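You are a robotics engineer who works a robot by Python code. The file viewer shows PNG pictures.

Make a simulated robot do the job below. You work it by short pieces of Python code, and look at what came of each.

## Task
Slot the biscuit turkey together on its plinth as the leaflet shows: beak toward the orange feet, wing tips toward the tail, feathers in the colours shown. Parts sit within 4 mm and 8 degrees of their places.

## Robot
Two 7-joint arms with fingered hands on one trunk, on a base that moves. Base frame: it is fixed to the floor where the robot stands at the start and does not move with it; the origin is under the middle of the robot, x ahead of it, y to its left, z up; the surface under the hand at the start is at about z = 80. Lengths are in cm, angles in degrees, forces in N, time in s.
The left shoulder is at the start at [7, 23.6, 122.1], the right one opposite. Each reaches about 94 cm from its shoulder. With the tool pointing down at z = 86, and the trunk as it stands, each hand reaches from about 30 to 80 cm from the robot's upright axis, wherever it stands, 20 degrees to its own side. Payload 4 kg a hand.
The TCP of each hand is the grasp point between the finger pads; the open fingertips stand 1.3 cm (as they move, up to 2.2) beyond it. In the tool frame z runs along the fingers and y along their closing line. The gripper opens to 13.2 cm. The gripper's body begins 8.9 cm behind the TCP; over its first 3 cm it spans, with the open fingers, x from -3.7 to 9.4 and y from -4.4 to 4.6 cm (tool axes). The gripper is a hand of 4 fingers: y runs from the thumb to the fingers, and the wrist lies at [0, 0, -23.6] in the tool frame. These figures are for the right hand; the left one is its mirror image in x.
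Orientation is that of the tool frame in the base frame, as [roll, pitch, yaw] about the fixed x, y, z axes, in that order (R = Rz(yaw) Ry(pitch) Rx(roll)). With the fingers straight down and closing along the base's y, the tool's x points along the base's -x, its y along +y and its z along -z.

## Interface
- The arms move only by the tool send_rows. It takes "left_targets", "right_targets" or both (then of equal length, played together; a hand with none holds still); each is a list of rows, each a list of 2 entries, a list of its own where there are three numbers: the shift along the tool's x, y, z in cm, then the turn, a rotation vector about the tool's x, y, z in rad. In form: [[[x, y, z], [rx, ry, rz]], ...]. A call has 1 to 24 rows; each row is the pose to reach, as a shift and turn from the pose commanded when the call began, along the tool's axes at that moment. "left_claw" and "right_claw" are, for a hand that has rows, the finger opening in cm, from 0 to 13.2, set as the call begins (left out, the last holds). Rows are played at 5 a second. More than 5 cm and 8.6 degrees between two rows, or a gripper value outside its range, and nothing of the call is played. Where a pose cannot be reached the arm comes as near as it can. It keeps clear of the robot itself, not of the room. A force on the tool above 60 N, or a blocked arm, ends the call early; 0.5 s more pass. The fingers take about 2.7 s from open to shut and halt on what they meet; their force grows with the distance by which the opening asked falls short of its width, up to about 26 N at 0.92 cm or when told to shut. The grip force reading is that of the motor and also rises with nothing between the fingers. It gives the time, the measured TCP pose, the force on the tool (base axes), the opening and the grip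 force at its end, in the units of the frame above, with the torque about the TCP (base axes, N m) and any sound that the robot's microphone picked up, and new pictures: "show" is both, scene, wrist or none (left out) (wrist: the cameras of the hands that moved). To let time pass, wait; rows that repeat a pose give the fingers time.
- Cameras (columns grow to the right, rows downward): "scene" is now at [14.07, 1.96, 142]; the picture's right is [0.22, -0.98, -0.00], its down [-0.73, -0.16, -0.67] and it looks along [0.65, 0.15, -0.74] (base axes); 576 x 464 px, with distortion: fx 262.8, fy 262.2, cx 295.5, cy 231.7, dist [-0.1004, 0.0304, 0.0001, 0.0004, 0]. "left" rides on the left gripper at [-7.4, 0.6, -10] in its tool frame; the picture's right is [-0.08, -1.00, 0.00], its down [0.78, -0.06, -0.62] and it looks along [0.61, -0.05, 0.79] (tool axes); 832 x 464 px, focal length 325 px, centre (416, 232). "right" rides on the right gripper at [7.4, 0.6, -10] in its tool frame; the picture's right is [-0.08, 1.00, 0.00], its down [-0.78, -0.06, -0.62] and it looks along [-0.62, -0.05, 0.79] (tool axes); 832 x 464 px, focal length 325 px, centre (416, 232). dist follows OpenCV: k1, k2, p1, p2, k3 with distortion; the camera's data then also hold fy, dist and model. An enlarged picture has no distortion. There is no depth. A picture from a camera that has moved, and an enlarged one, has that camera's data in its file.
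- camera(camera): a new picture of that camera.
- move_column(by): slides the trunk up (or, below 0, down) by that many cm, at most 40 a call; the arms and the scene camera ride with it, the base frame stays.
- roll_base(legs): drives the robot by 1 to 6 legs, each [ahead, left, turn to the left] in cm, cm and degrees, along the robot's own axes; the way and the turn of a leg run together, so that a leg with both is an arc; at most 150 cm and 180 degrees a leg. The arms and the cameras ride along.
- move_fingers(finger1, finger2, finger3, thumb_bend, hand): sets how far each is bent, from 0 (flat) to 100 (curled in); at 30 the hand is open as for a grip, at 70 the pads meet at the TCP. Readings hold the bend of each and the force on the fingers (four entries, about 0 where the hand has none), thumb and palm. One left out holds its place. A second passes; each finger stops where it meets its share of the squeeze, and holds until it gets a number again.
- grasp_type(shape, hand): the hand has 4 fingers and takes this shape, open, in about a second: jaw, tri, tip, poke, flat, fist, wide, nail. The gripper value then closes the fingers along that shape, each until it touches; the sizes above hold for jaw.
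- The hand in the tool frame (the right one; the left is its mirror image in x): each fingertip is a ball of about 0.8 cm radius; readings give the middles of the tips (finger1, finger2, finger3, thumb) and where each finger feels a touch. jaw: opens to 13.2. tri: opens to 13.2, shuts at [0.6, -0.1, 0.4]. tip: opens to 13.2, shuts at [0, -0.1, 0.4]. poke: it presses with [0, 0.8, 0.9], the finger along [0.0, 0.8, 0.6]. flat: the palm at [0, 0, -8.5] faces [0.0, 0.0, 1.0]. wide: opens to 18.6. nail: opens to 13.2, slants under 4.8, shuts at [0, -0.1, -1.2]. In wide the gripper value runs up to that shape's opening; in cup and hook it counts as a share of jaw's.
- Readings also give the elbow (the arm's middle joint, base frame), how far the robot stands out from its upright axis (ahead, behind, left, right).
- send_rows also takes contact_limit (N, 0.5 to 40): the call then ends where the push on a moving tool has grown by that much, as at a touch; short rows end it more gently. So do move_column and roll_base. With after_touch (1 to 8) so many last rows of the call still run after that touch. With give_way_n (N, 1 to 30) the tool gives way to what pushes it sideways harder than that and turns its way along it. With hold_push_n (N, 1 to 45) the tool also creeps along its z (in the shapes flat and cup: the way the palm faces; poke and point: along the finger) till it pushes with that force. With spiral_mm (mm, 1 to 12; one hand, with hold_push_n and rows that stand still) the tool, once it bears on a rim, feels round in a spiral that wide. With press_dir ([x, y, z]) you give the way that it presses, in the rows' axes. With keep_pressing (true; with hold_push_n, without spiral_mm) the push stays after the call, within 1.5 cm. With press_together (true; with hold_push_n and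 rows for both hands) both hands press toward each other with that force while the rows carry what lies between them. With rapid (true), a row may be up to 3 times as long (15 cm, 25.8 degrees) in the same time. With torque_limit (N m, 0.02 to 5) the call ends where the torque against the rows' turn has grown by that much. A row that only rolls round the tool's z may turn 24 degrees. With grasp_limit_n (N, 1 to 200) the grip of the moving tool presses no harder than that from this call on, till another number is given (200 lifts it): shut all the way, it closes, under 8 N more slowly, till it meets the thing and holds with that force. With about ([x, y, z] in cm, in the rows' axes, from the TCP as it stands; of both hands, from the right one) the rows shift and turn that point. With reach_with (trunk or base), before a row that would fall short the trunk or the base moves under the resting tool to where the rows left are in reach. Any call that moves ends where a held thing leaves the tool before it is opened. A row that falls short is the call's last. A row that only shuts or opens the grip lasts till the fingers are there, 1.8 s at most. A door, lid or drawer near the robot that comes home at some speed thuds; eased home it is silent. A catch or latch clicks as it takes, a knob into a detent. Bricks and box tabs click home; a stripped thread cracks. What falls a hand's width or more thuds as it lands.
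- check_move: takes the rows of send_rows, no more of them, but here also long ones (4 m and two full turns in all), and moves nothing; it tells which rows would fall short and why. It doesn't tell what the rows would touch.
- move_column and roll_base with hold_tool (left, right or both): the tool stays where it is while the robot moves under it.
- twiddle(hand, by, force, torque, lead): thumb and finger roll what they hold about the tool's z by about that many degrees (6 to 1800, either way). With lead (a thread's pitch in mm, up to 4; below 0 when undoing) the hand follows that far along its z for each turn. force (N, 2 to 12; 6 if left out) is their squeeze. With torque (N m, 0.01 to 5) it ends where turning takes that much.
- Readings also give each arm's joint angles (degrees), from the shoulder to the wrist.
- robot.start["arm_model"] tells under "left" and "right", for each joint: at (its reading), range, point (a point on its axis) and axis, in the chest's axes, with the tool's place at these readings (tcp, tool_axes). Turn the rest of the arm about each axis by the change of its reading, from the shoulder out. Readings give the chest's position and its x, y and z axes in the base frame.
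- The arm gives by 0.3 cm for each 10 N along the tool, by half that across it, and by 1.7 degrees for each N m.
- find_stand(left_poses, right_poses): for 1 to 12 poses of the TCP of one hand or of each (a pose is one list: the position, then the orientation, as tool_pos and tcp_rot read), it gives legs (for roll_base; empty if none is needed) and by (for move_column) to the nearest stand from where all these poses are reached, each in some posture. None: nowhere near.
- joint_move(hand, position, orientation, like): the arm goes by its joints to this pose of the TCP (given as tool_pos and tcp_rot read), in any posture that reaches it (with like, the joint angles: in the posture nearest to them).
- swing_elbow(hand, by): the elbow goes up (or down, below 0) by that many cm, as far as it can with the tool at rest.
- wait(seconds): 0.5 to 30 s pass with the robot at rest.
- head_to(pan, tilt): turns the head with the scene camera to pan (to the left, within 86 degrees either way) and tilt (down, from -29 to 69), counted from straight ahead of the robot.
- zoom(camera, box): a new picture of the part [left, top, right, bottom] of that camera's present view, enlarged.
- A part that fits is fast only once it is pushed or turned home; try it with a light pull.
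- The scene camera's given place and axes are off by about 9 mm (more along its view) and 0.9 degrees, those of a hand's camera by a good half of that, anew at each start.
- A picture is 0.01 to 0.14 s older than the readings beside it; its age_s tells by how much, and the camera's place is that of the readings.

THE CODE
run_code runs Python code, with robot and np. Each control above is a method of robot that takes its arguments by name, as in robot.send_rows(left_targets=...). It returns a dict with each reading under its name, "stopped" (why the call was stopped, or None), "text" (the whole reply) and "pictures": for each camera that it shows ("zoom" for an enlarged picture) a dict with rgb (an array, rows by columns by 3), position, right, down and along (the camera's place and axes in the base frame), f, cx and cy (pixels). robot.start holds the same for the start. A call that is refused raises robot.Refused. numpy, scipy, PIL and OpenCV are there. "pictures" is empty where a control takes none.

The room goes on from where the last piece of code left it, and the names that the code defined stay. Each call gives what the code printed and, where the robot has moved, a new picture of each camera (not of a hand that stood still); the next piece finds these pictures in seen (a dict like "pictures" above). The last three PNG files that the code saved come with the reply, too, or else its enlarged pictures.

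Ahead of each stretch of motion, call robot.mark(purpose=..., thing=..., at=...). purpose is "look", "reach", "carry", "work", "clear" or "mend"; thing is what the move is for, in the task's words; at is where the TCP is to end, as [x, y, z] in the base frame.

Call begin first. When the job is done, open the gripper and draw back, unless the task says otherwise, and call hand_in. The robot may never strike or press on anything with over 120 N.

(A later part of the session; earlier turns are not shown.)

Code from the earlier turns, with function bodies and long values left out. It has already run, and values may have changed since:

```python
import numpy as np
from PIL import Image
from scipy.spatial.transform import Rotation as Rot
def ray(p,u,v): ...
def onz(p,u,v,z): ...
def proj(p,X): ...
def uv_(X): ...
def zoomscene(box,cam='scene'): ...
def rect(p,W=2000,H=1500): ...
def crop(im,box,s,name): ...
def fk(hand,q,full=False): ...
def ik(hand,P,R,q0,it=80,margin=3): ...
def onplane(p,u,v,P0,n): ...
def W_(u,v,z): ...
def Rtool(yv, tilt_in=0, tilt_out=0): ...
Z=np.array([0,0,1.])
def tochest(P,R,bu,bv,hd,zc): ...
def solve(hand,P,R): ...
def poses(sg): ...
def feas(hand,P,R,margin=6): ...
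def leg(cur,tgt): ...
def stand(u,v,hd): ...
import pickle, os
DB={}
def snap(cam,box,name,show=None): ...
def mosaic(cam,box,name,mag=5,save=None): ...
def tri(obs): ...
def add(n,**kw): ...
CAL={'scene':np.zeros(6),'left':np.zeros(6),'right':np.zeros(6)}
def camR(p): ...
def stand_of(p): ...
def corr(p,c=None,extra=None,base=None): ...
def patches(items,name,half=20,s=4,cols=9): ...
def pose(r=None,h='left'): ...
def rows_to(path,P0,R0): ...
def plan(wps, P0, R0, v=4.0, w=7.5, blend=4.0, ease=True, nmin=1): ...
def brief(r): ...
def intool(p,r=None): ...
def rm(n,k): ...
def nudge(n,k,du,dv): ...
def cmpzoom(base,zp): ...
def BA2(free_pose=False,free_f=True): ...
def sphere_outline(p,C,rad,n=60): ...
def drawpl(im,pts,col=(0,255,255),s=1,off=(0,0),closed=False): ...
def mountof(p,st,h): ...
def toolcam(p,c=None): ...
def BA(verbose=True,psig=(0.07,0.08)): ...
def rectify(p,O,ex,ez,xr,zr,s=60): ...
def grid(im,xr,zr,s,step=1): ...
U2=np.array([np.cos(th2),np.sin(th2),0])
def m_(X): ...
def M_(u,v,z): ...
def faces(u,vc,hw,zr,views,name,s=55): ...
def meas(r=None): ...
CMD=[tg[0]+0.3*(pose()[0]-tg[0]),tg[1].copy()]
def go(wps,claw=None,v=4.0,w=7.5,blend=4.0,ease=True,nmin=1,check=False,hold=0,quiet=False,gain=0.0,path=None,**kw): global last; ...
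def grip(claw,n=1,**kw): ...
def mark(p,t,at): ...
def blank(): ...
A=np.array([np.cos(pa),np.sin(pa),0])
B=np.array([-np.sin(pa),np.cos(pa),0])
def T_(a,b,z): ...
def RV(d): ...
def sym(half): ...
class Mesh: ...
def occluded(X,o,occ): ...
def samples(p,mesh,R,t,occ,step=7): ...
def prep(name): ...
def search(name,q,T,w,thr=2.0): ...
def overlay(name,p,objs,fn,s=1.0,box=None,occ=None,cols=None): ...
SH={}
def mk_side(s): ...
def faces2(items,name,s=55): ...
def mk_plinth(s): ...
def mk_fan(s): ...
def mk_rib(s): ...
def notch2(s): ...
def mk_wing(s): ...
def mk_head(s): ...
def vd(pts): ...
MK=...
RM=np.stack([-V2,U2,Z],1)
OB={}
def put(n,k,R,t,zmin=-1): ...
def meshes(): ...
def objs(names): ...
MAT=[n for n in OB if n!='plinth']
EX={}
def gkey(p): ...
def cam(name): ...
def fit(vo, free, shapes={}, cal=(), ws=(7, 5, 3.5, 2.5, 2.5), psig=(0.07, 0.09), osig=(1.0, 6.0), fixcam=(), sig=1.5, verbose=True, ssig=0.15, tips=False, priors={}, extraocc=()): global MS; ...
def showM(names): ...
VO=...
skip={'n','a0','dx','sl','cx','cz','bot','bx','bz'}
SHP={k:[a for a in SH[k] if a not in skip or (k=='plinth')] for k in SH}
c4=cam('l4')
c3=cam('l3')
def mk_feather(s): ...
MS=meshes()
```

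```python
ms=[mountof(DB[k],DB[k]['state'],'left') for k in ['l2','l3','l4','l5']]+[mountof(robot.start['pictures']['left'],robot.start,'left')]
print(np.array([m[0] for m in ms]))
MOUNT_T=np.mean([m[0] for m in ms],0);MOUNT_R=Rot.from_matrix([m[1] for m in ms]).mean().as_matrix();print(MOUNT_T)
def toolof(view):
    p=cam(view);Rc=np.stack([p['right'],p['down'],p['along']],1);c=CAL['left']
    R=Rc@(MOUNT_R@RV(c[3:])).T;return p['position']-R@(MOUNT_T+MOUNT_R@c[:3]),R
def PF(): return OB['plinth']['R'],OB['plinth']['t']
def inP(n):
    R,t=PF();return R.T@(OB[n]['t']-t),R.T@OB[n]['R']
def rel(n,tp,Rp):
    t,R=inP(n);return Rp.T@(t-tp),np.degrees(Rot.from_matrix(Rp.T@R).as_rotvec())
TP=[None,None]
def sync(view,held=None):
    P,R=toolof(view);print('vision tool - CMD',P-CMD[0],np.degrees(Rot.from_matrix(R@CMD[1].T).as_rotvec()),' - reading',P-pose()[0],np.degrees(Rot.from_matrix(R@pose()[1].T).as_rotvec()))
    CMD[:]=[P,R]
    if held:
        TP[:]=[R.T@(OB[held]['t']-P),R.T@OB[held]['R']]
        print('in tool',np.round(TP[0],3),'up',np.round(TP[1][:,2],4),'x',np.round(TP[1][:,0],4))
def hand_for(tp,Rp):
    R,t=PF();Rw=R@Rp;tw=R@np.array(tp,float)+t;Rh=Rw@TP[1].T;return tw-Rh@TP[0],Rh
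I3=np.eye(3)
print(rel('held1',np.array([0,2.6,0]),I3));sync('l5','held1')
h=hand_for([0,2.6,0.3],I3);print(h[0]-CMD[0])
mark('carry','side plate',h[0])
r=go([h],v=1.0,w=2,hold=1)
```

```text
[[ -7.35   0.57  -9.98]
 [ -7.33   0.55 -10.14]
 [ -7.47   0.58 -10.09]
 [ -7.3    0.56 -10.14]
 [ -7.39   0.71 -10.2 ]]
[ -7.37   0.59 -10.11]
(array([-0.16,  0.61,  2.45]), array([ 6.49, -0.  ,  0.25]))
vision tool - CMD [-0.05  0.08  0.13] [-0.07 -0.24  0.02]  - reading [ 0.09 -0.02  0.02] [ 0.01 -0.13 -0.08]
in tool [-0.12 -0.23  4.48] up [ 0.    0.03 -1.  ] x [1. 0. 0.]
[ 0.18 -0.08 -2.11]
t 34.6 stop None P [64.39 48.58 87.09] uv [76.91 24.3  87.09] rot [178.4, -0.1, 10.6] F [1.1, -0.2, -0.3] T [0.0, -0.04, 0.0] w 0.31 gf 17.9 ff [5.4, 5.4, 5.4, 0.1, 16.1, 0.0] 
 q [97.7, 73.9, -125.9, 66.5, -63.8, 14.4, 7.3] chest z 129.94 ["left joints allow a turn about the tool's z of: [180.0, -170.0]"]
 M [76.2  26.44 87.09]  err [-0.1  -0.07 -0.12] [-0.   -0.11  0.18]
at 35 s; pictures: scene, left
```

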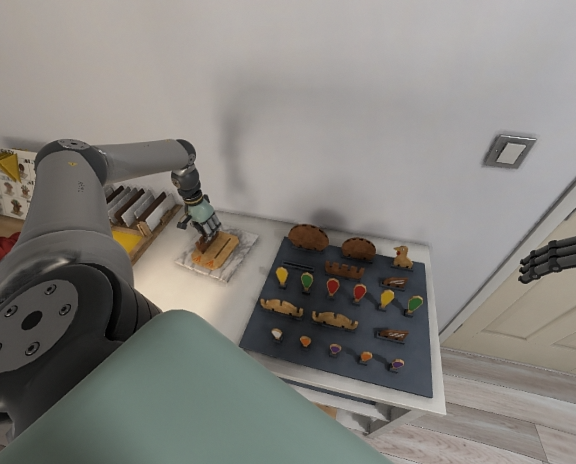

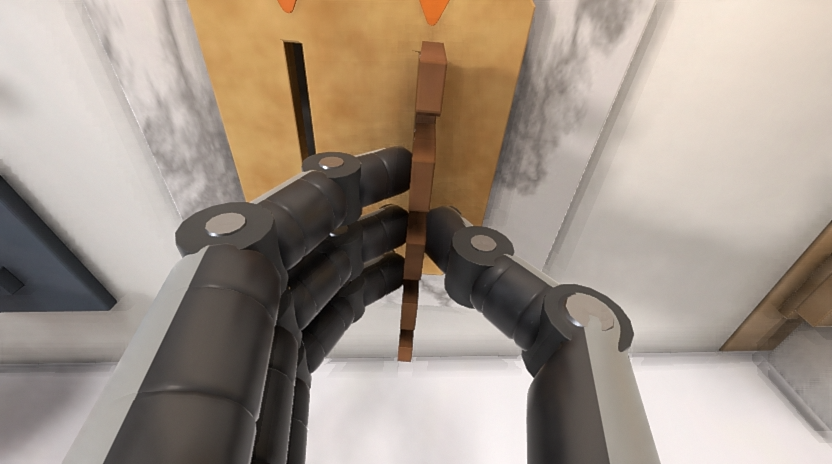

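```python
NV=[5]
def bbox(p,names,pad=12):
    q=np.vstack([proj(p,MS[OB[n]['k']].V@OB[n]['R'].T+OB[n]['t']) for n in names]);h,w=p['rgb'].shape[:2]
    return [max(0,q[:,0].min()-pad),max(0,q[:,1].min()-pad),min(w,q[:,0].max()+pad),min(h,q[:,1].max()+pad)]
def base_pic(c):
    p=robot.camera(camera=c)['pictures'][c];p['cam']=c;return corr(p,extra=np.zeros(6))
def grab(names,lmag=2.8,lbox=None,snames=None):
    NV[0]+=1;k=NV[0];ln,sn='l%d'%k,'s%d'%k
    if lbox is None: lbox=bbox(base_pic('left'),names);lbox[3]=min(lbox[3],400)
    mosaic('left',lbox,ln,lmag)
    b=bbox(base_pic('scene'),snames or names,3);cx,cy=(b[0]+b[2])/2,(b[1]+b[3])/2;hw=max(48,(b[2]-b[0])/2);hh=max(38.6,(b[3]-b[1])/2)
    mosaic('scene',[cx-hw,cy-hh,cx+hw-0.1,cy+hh-0.1],sn,6)
    # seed the hand camera's pose with the mean of its two readings
    P,R=pose();Pc,Rc=toolof(ln);EX[gkey(DB[ln])]=np.zeros(6)
    return ln,sn
def held_predict(view,held):
    P,R=toolof(view);OB[held]['t']=P+R@TP[0];OB[held]['R']=R@TP[1]
def pics(ln,sn,names,held=None,ls=None):
    cols=[1 if n==held else 0 for n in names]
    a=overlay(ln,cam(ln),objs(names),None,ls or min(1.0,900/DB[ln]['rgb'].shape[0]),cols=cols)
    b=bbox(cam(sn),names,15);s=min(3.0,a.shape[0]/(b[3]-b[1]),800/(b[2]-b[0]))
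    b=overlay(sn,cam(sn),objs(names),None,s,b,cols=cols);H=max(a.shape[0],b.shape[0])
    Image.fromarray(np.hstack([np.pad(i,((0,H-i.shape[0]),(0,0),(0,0))) for i in (a,b)])).save('a.png')
def measure(held,statics,tp,Rp,ws=(8,5,3,2.5),**kw):
    ln,sn=grab(statics+[held],**kw)
    held_predict(ln,held)
    fit({ln:statics,sn:statics},[],ws=(14,9,6,4),psig=(.1,.12),extraocc=[held],verbose=False)
    held_predict(ln,held)
    C,idx=fit({ln:statics+[held],sn:statics+[held]},[held],ws=ws,psig=(.1,.12),osig=(.3,2.5))
    print('rel',*[np.round(a,3) for a in rel(held,np.array(tp,float),Rp)]);sync(ln,held);pics(ln,sn,statics+[held],held);return ln,sn
ln,sn=measure('held1',['plinth'],[0,2.6,0],I3)
```

```text
l6 [-0.03  0.05  0.09  0.01  0.   -0.02] plinth:101/0.17 held1:470/0.31
s6 [-0.01  0.03  0.   -0.02 -0.01  0.02] plinth:216/0.16 held1:79/0.52
rel [-0.02 -0.07  0.17] [-0.   -0.06 -0.23]
vision tool - CMD [-0.01 -0.07 -0.13] [ 0.02  0.06 -0.17]  - reading [ 0.07  0.03 -0.  ] [ 0.04 -0.05  0.01]
in tool [-0.12 -0.21  4.48] up [ 0.    0.03 -1.  ] x [1. 0. 0.]
at 35 s; pictures: a.png
```

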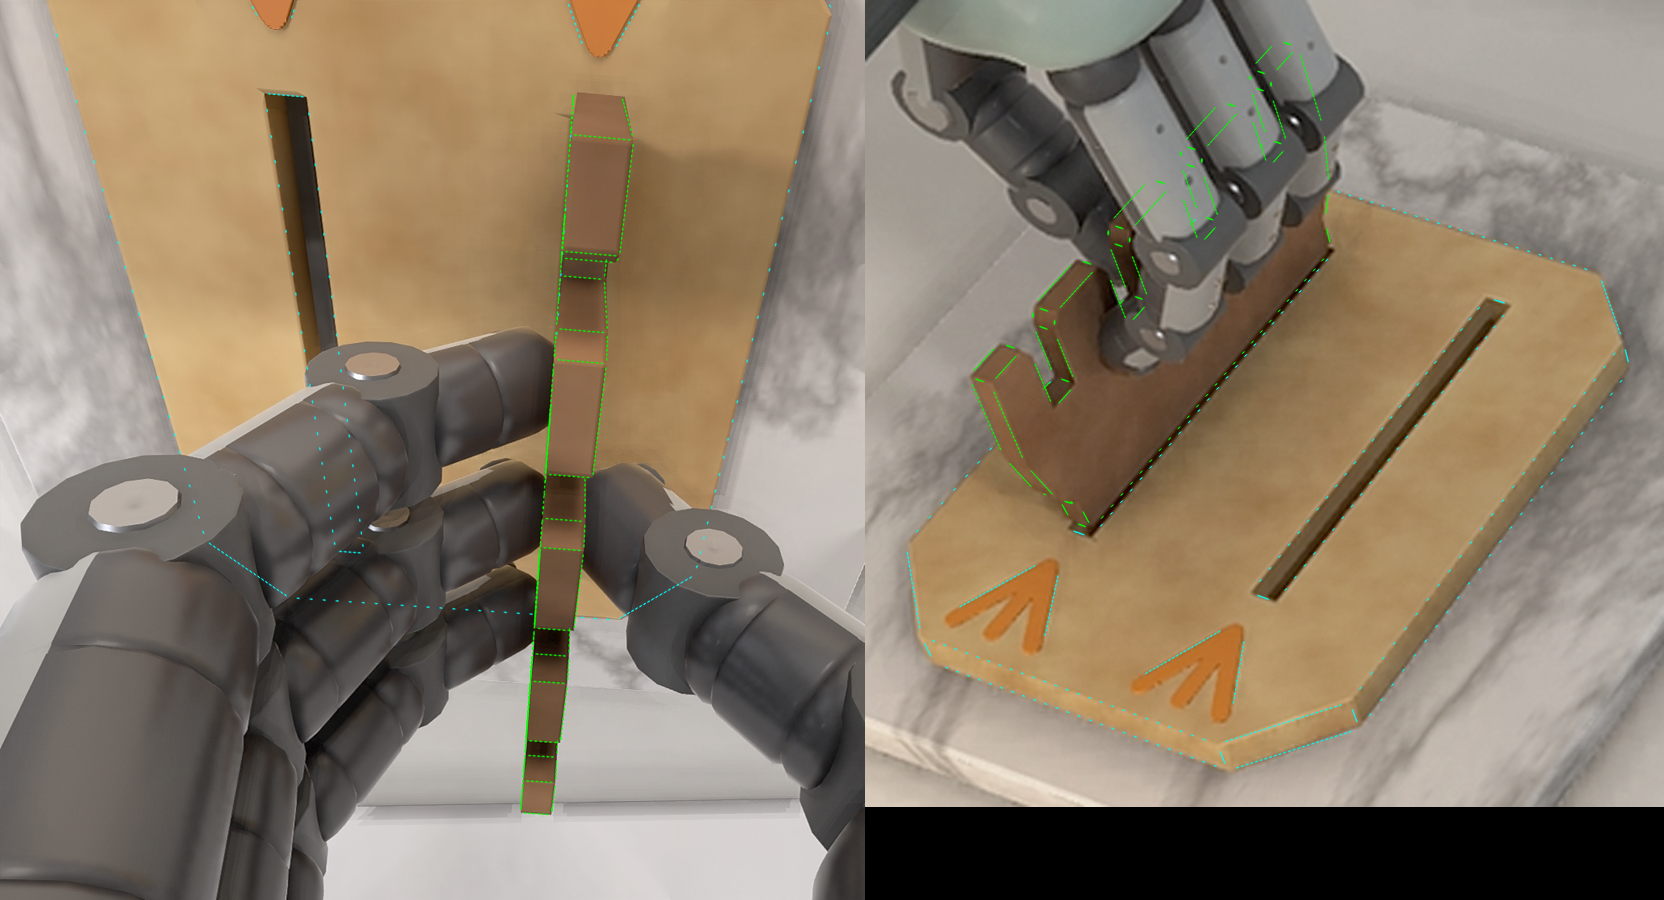

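```python
mark('work','side plate',hand_for([0,2.6,-1.0],I3)[0])
path=[hand_for([0,2.6,z_],I3) for z_ in (0.17,0.12,-0.05,-0.3,-0.6,-0.9,-1.1)]
r=go([path[-1]],path=path,contact_limit=8)
```

```text
t 36.3 stop stopped in row 6 (left hand): the force on the tool changed by as much as was asked; the commanded pose now lies on the row's line, as far along as the tool got P [64.54 48.59 86.91] uv [77.06 24.26 86.91] rot [178.3, -0.2, 11.1] F [0.2, -0.2, 3.4] T [-0.04, 0.03, 0.0] w 0.35 gf 18.5 ff [5.8, 5.9, 6.0, 0.1, 17.0, 0.0] 
 q [96.8, 73.3, -125.6, 65.5, -63.5, 15.1, 7.6] chest z 129.93 ["left joints allow a turn about the tool's z of: [180.0, -170.0]", "stopped in row 6 (left hand): the force on the tool changed by as much as was asked; the commanded pose now lies on the row's line, as far along as the tool got"]
 M [76.35 26.4  86.91]  err [ 0.03 -0.12  1.09] [-0.13  0.11 -0.25]
at 36 s; pictures: scene
```

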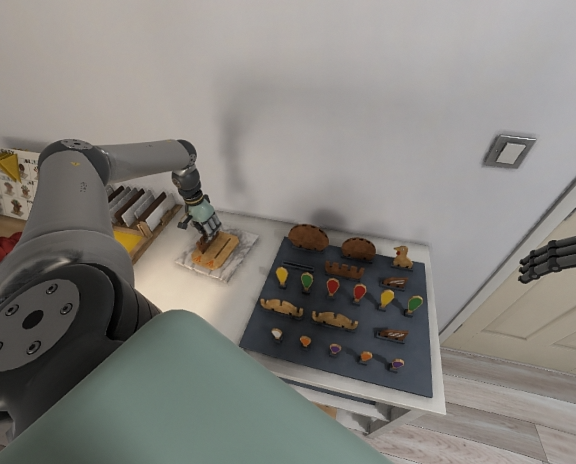

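```python
ln,sn=measure('held1',['plinth'],[0,2.6,0],I3)
b=bbox(cam(sn),['held1'],10);overlay(sn,cam(sn),[],'b.png',5,b)
```

```text
l7 [ 0.15 -0.07 -0.01 -0.   -0.02 -0.08] plinth:85/0.09 held1:319/0.18
s7 [-0.01  0.02  0.   -0.02 -0.02  0.03] plinth:215/0.16 held1:80/0.25
rel [0.17 0.1  0.04] [ 1.95 -0.02  0.21]
vision tool - CMD [0.1  0.09 0.01] [-0.04  0.05 -0.01]  - reading [0.1  0.09 0.01] [-0.04  0.05 -0.01]
in tool [-0.11 -0.37  4.44] up [ 0.    0.07 -1.  ] x [1. 0. 0.]
at 36 s; pictures: a.png, b.png
```

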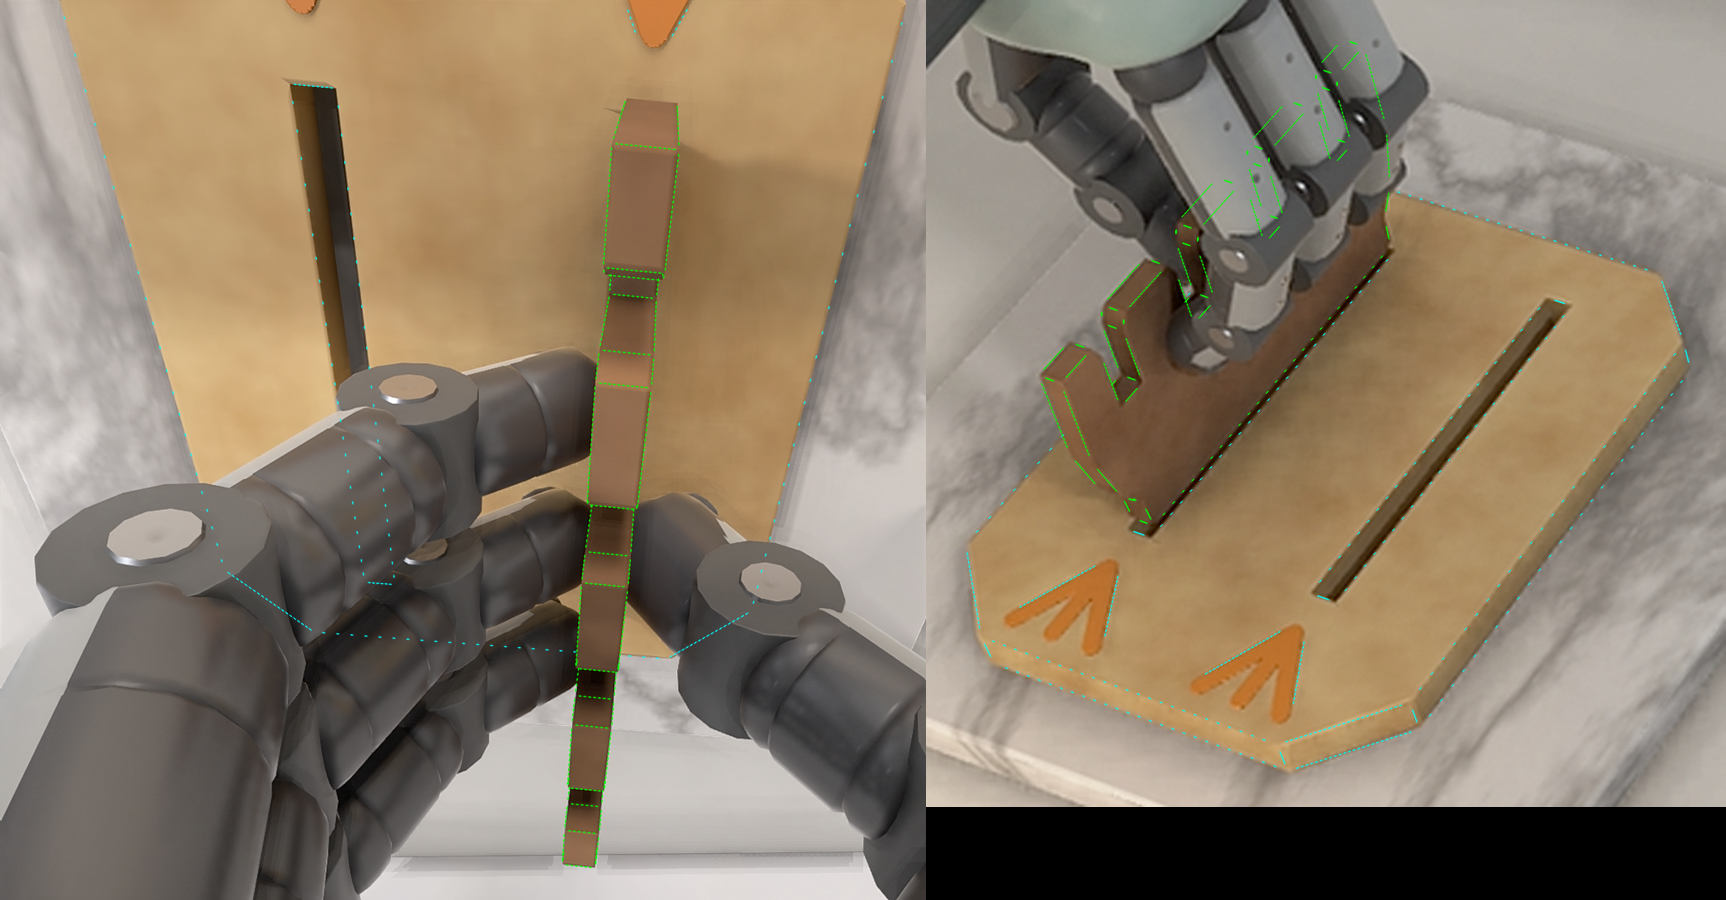

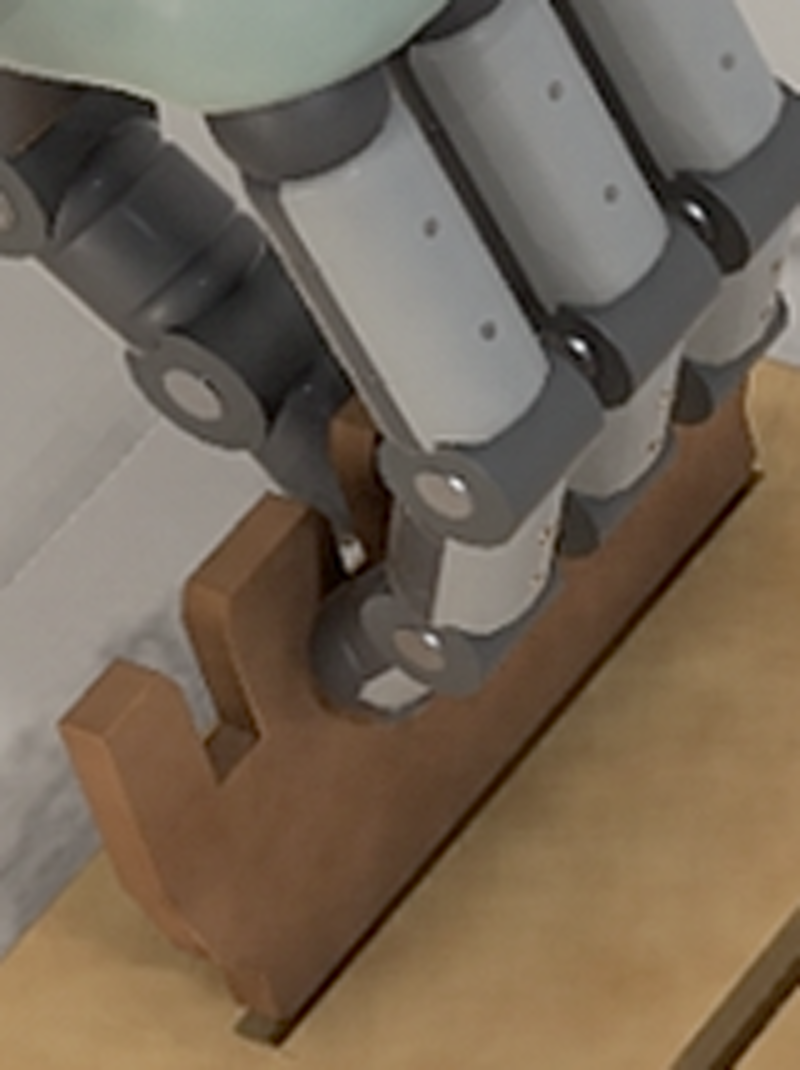

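```python
mark('mend','side plate',CMD[0])
P,R=CMD
d=-0.17*A-0.06*B
path=[(P+0.25*Z,R),(P+0.25*Z+d,R),(P+0.15*Z+d,R)]
r=go([path[-1]],path=path)
ln,sn=measure('held1',['plinth'],[0,2.6,0],I3)
```

```text
t 37.4 stop None P [64.42 48.64 87.  ] uv [76.96 24.35 87.  ] rot [178.4, -0.1, 11.1] F [0.5, 0.2, -0.9] T [-0.02, -0.01, -0.08] w 0.37 gf 18.6 ff [5.3, 5.3, 5.5, 0.0, 16.3, 0.1] 
 q [95.8, 74.2, -122.9, 66.0, -64.9, 13.8, 6.9] chest z 129.75 ["left joints allow a turn about the tool's z of: [180.0, -170.0]"]
 M [76.25 26.49 87.  ]  err [-0.04  0.07 -0.07] [ 0.13 -0.05 -0.01]
l8 [ 0.14 -0.06 -0.02 -0.02  0.01 -0.09] plinth:93/0.15 held1:349/0.19
s8 [-0.03 -0.01  0.02 -0.02 -0.03  0.04] plinth:216/0.17 held1:79/0.26
rel [0.01 0.19 0.1 ] [ 2.84 -0.18  0.34]
vision tool - CMD [-0.01  0.06 -0.07] [ 0.1   0.05 -0.  ]  - reading [0.06 0.01 0.01] [-0.03 -0.02 -0.01]
in tool [-0.1  -0.45  4.47] up [-0.    0.08 -1.  ] x [ 1.  0. -0.]
at 37 s; pictures: scene, a.png
```

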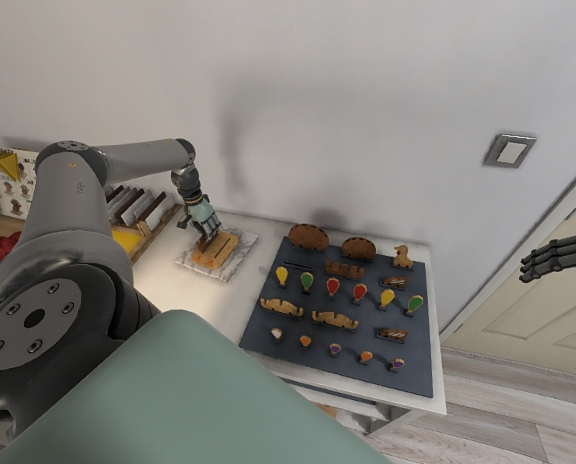

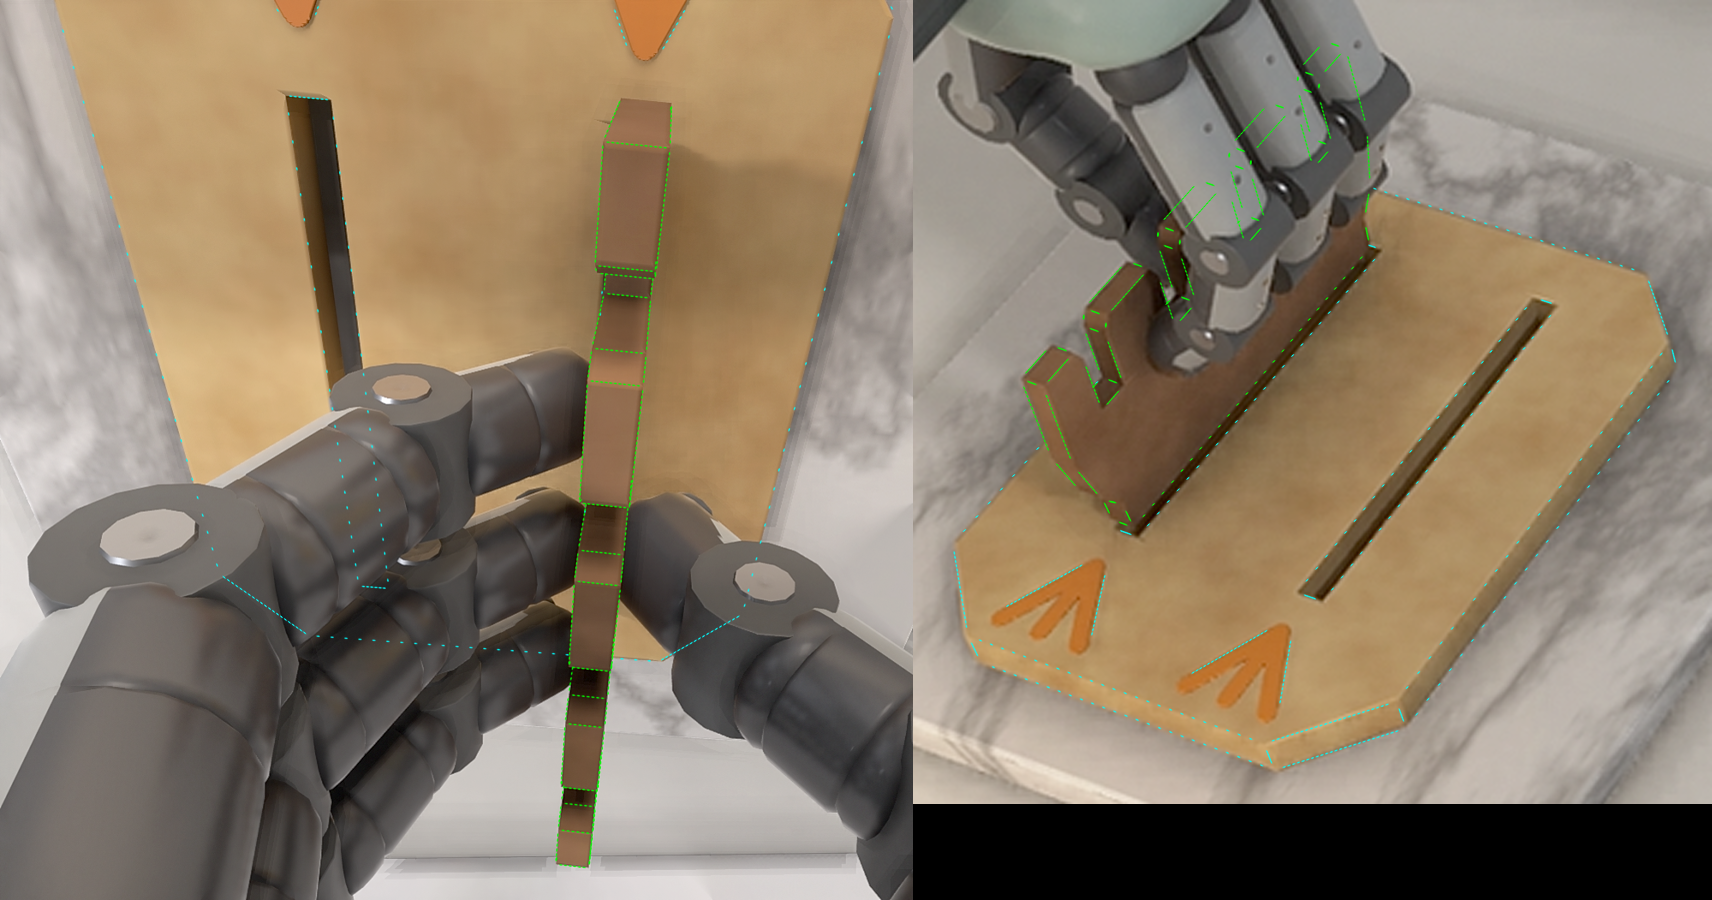

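```python
mark('work','side plate',hand_for([0,2.6,-1.0],I3)[0])
path=[hand_for([0,2.6,z_],I3) for z_ in (0.14,0.14,0.05,-0.05,-0.2,-0.4,-0.7,-1.0)]
r=go([path[-1]],path=path,contact_limit=3)
ln,sn=measure('held1',['plinth'],[0,2.6,0],I3)
```

```text
t 39.5 stop None P [64.38 48.63 85.99] uv [76.92 24.35 85.99] rot [175.5, 0.3, 10.8] F [0.6, 1.1, -0.3] T [0.06, -0.03, 0.0] w 0.37 gf 18.2 ff [5.1, 5.3, 5.5, 0.0, 16.6, 0.0] 
 q [93.2, 73.1, -122.7, 62.6, -63.2, 18.6, 5.1] chest z 129.75 ["left joints allow a turn about the tool's z of: [180.0, -170.0]"]
 M [76.21 26.49 85.99]  err [-0.1  -0.02  0.07] [-0.03 -0.22 -0.07]
l9 [ 0.07 -0.1   0.09  0.03  0.01 -0.04] plinth:116/0.16 held1:457/0.25
s9 [-0.02 -0.01  0.02 -0.02 -0.02  0.03] plinth:213/0.19 held1:54/0.34
rel [-0.07 -0.05 -0.93] [ 0.64 -0.03 -0.01]
vision tool - CMD [-0.05 -0.11  0.06] [-0.18  0.09  0.05]  - reading [ 0.04 -0.06 -0.01] [-0.11 -0.13 -0.01]
in tool [-0.09 -0.51  4.45] up [-0.    0.09 -1.  ] x [ 1.  0. -0.]
at 39 s; pictures: scene, left, a.png
```

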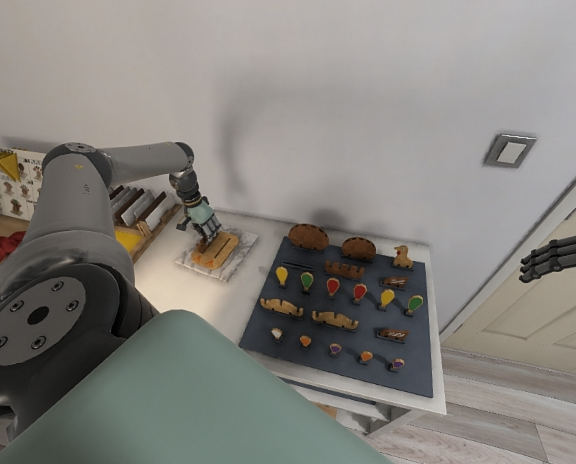

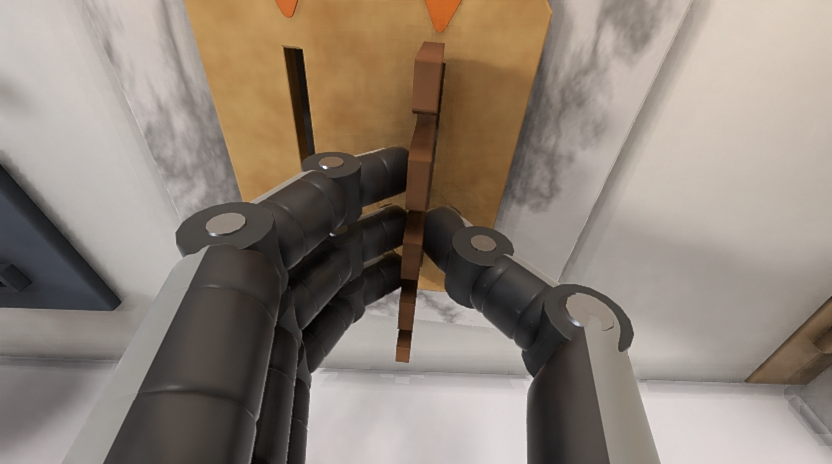

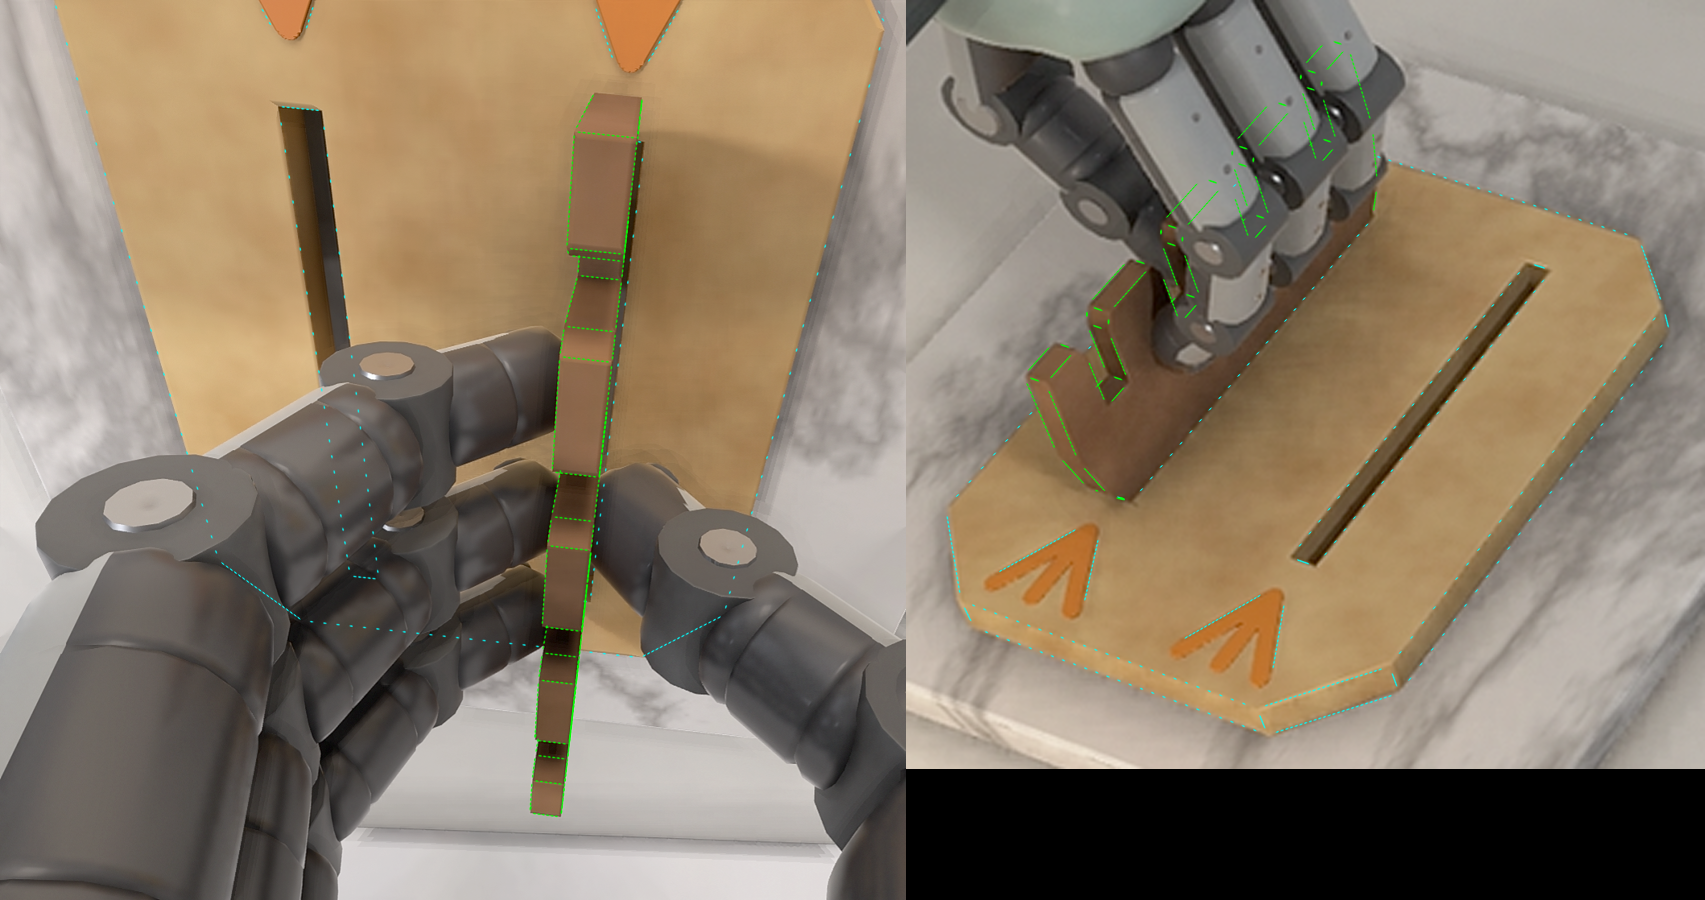

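```python
path=[hand_for([0,2.6,z_],I3) for z_ in (-1.0,-1.15,-1.3,-1.45,-1.6,-1.75)]
r=go([path[-1]],path=path,contact_limit=12)
print([l for l in r['text'].split('\n') if 'sound' in l or 'click' in l])
ln,sn=measure('held1',['plinth'],[0,2.6,0],I3)
```

```text
t 41.1 stop stopped in row 6 (left hand): the force on the tool changed by as much as was asked; the commanded pose now lies on the row's line, as far along as the tool got P [64.4  48.77 85.88] uv [76.99 24.48 85.88] rot [175.0, 0.1, 10.9] F [-0.4, 0.0, 3.0] T [0.04, 0.0, 0.01] w 0.34 gf 18.3 ff [5.6, 5.5, 5.5, 0.0, 16.7, 0.0] 
 q [92.5, 72.7, -122.5, 61.2, -62.9, 19.7, 4.5] chest z 129.84 ["left joints allow a turn about the tool's z of: [180.0, -170.0]", "stopped in row 6 (left hand): the force on the tool changed by as much as was asked; the commanded pose now lies on the row's line, as far along as the tool got"]
 M [76.27 26.62 85.88]  err [-0.04  0.11  0.72] [ 0.27  0.14 -0.09]
[]
l10 [ 0.04 -0.03  0.09  0.02 -0.04 -0.06] plinth:90/0.08 held1:330/0.17
s10 [-0.01  0.    0.01 -0.01 -0.02  0.03] plinth:216/0.17 held1:57/0.32
rel [ 0.05  0.02 -0.95] [-1.11  0.05  0.06]
vision tool - CMD [ 0.12 -0.    0.07] [-0.13 -0.04 -0.06]  - reading [ 0.12 -0.    0.07] [-0.13 -0.04 -0.06]
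in tool [-0.11 -0.45  4.45] up [-0.    0.07 -1.  ] x [ 1.  0. -0.]
at 41 s; pictures: scene, a.png
```

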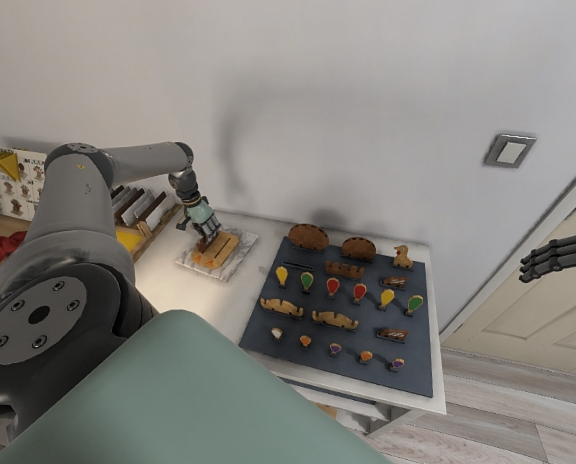

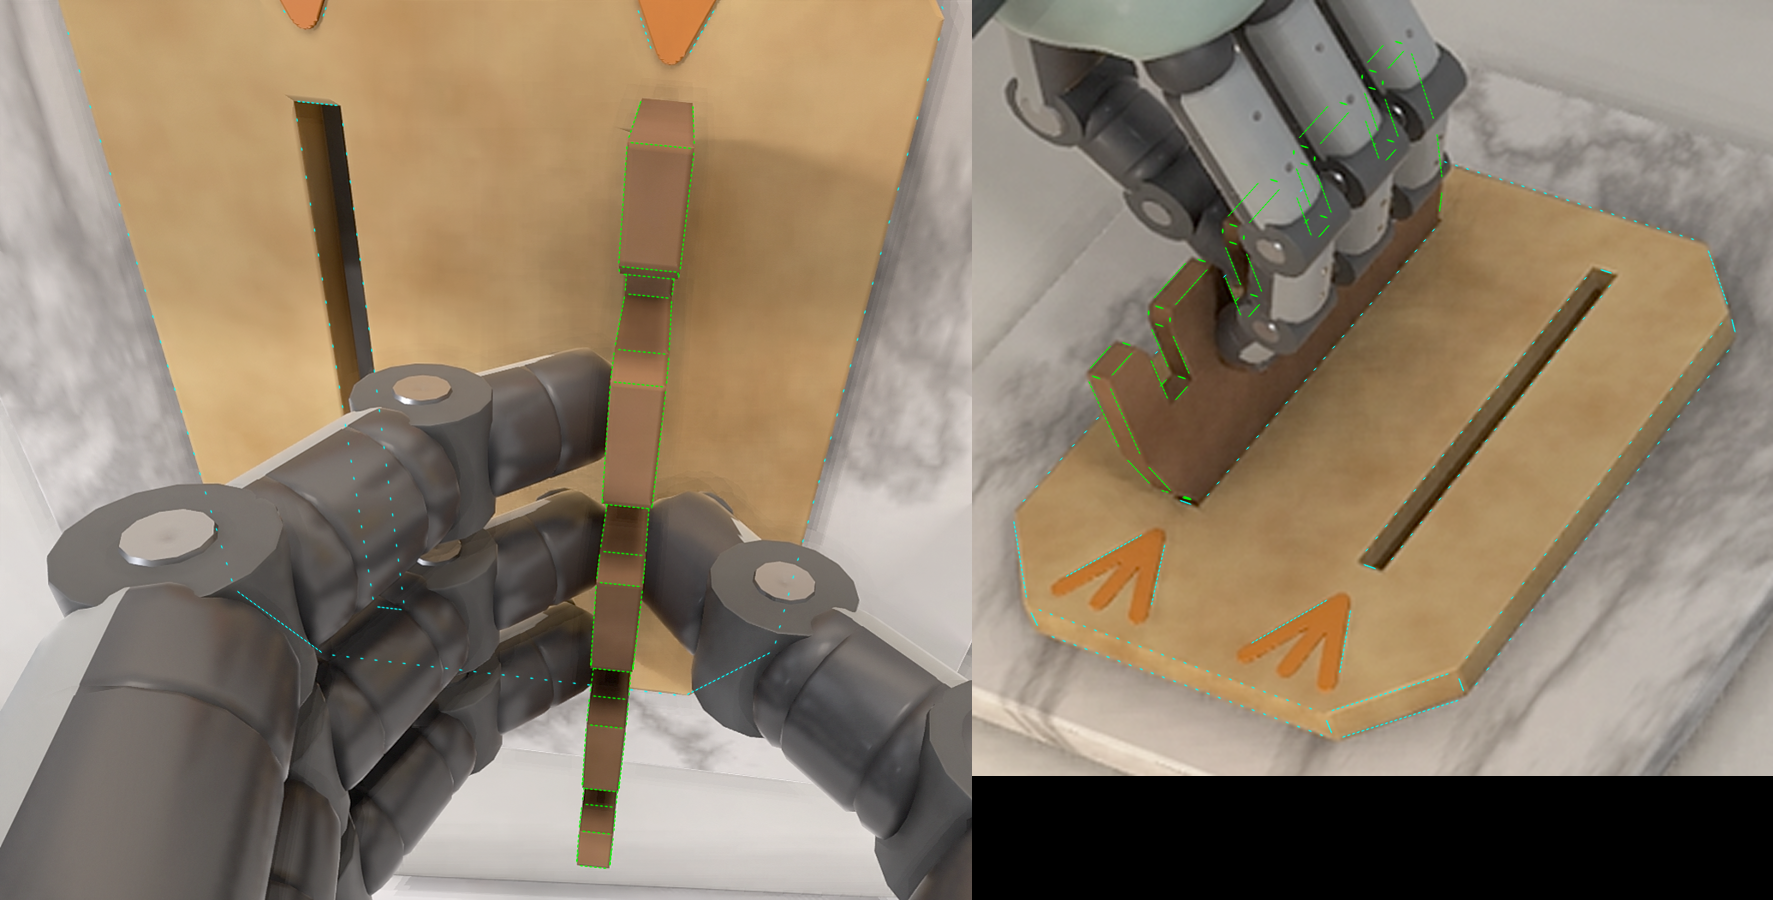

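```python
path=[hand_for([0,2.6,z_],I3) for z_ in (-0.85,-0.7,-0.55)]
r=go([path[-1]],path=path,contact_limit=6)
ln,sn=measure('held1',['plinth'],[0,2.6,0],I3);blank();os.remove('a.png')
```

```text
t 42.1 stop None P [64.4  48.59 86.09] uv [76.93 24.31 86.09] rot [176.0, 0.1, 10.4] F [-0.5, -0.2, 0.6] T [0.0, 0.01, 0.01] w 0.33 gf 17.7 ff [5.5, 5.3, 5.5, 0.1, 16.1, 0.1] 
 q [93.4, 73.3, -122.3, 63.1, -63.6, 17.5, 4.8] chest z 129.85 ["left joints allow a turn about the tool's z of: [180.0, -170.0]"]
 M [76.22 26.44 86.09]  err [-0.09 -0.03 -0.26] [ 0.02 -0.09  0.38]
l11 [ 0.16 -0.04  0.05  0.02 -0.02 -0.06] plinth:94/0.12 held1:328/0.19
s11 [-0.01 -0.    0.01 -0.01 -0.02  0.03] plinth:216/0.19 held1:57/0.37
rel [-0.02 -0.01 -0.74] [-0.69 -0.08 -0.29]
vision tool - CMD [-0.03  0.02 -0.17] [ 0.   -0.05 -0.4 ]  - reading [0.05 0.08 0.1 ] [-0.01 -0.12 -0.01]
in tool [-0.1  -0.41  4.48] up [-0.    0.06 -1.  ] x [ 1. -0. -0.]
at 42 s; pictures: scene, z.png
```

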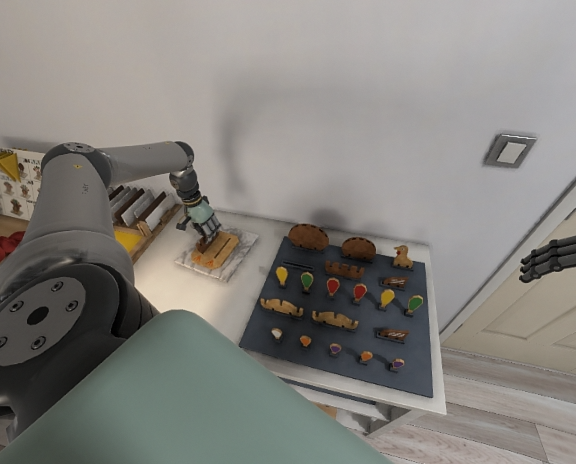

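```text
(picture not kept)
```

```python
r=go([hand_for([0,2.6,-1.02],I3)],v=0.3,ease=False,quiet=True)
mark('clear','side plate',CMD[0]+7*Z)
r=grip(2.2,quiet=True)
def pickpose(n,pt,R,tc=(0,-0.1,0.45)):
    O=OB[n];return O['R']@np.array(pt,float)+O['t']-R@np.array(tc),R
Rpick=Rtool(-U2,0,-6)
g=pickpose('side2',[0,0,4.1],Rpick)
P,R=CMD
wps=[(P+7*Z,R),(M_(75.2,2,96.5),Rtool(-B*0.55-U2*0.8,0,-6)),(g[0]+8*Z,Rpick),g]
go(wps,check=True)
mark('reach','side plate',g[0])
r=go(wps,claw=2.2,v=4.2)
```

```text
18 every row is in reach

t 47.9 stop None P [77.67  3.06 85.7 ] uv [ 74.24 -23.04  85.7 ] rot [174.0, 0.2, -71.7] F [1.0, -0.9, 0.7] T [0.02, 0.01, 0.0] w 2.16 gf 0.0 ff [0.0, 0.1, 0.1, 0.1, 0.0, 0.0] 
 q [91.9, 24.6, -119.6, 72.2, -65.1, 15.6, -21.0] chest z 129.66 ["left joints allow a turn about the tool's z of: [160.0, -200.0]"]
 M [ 74.85 -20.96  85.7 ]  err [-0.15 -0.12 -0.09] [-0.   -0.16 -0.42]
at 48 s; pictures: scene, left
```

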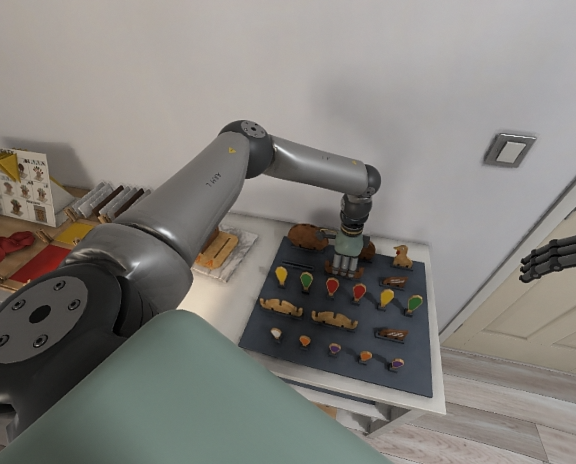

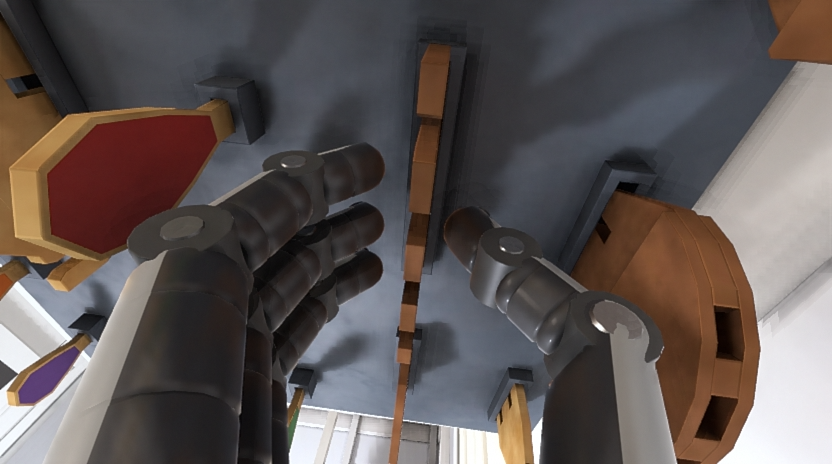

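```python
def setP(n,k,tp,Rp=I3):
    R,t=PF();put(n,k,R@Rp,R@np.array(tp,float)+t)
setP('SL','side',[0,2.6,-0.95])
def prelook(n,others):
    NV[0]+=1;ln='l%d'%NV[0];mosaic('left',[0,0,800,420],ln,2.2);VO[ln]=[n]+others
    fit({ln:VO[ln]},[],ws=(14,9,6,4,3),psig=(.12,.12));sync(ln,n);return ln
ln=prelook('side2',['R1','fanS','P1','wing1','head'])
r=grip(0,grasp_limit_n=18);print(r['left_fingertips'])
def inhand(n,name,others=()):
    NV[0]+=1;ln='l%d'%NV[0];put(name,OB[n]['k'],OB[n]['R'],OB[n]['t'])
    b=bbox(base_pic('left'),[name]+list(others));b[3]=min(b[3],420);mosaic('left',b,ln,2.2)
    if others: fit({ln:list(others)},[],ws=(14,9,6,4,3),psig=(.12,.12),verbose=False)
    fit({ln:[name]},[name],ws=(14,9,6,4,3),fixcam=[ln],osig=(.2,3));sync(ln,name);overlay(ln,cam(ln),objs([name]+list(others)),'a.png',0.7);return ln
ln=inhand('side2','held2',['R1','fanS'])
```

```text
l12 [-0.23 -0.06 -0.01 -0.1  -0.49  0.02] side2:361/0.43 R1:243/0.88 fanS:274/0.39 wing1:110/0.19 head:32/0.58
vision tool - CMD [-0.13 -0.13 -0.14] [ 0.11 -0.34  0.42]  - reading [-0.02  0.02 -0.05] [-0.08 -0.41  0.02]
in tool [-0.1  -0.67  4.37] up [ 0.    0.1  -0.99] x [1.   0.01 0.  ]
t 49.6 stop None P [77.72  3.02 85.66] uv [ 74.27 -23.1   85.66] rot [174.0, 0.2, -71.7] F [0.5, 0.0, 0.0] T [0.02, 0.03, 0.01] w 0.26 gf 18.1 ff [5.8, 5.5, 5.2, 0.0, 16.6, 0.1] 
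 q [91.9, 24.6, -119.6, 72.1, -65.0, 15.5, -21.0] chest z 129.66 ["left joints allow a turn about the tool's z of: [160.0, -200.0]"]
 M [ 74.89 -21.01  85.66]  err [ 0.05 -0.08  0.01] [-0.36 -0.2   0.  ]
[[-2.39, 0.82, 0.56], [0.01, 0.78, 0.54], [2.35, 0.91, 0.47], [0.02, -1.05, 0.2]]
l13 [-0.23 -0.08 -0.01 -0.12 -0.54  0.02] held2:290/0.71
vision tool - CMD [ 0.05 -0.05 -0.02] [-0.04 -0.11  0.04]  - reading [-0.02  0.01 -0.04] [-0.12 -0.51  0.06]
in tool [-0.14 -0.63  4.34] up [-0.    0.12 -0.99] x [1.   0.03 0.  ]
at 50 s; pictures: scene, left, a.png
```

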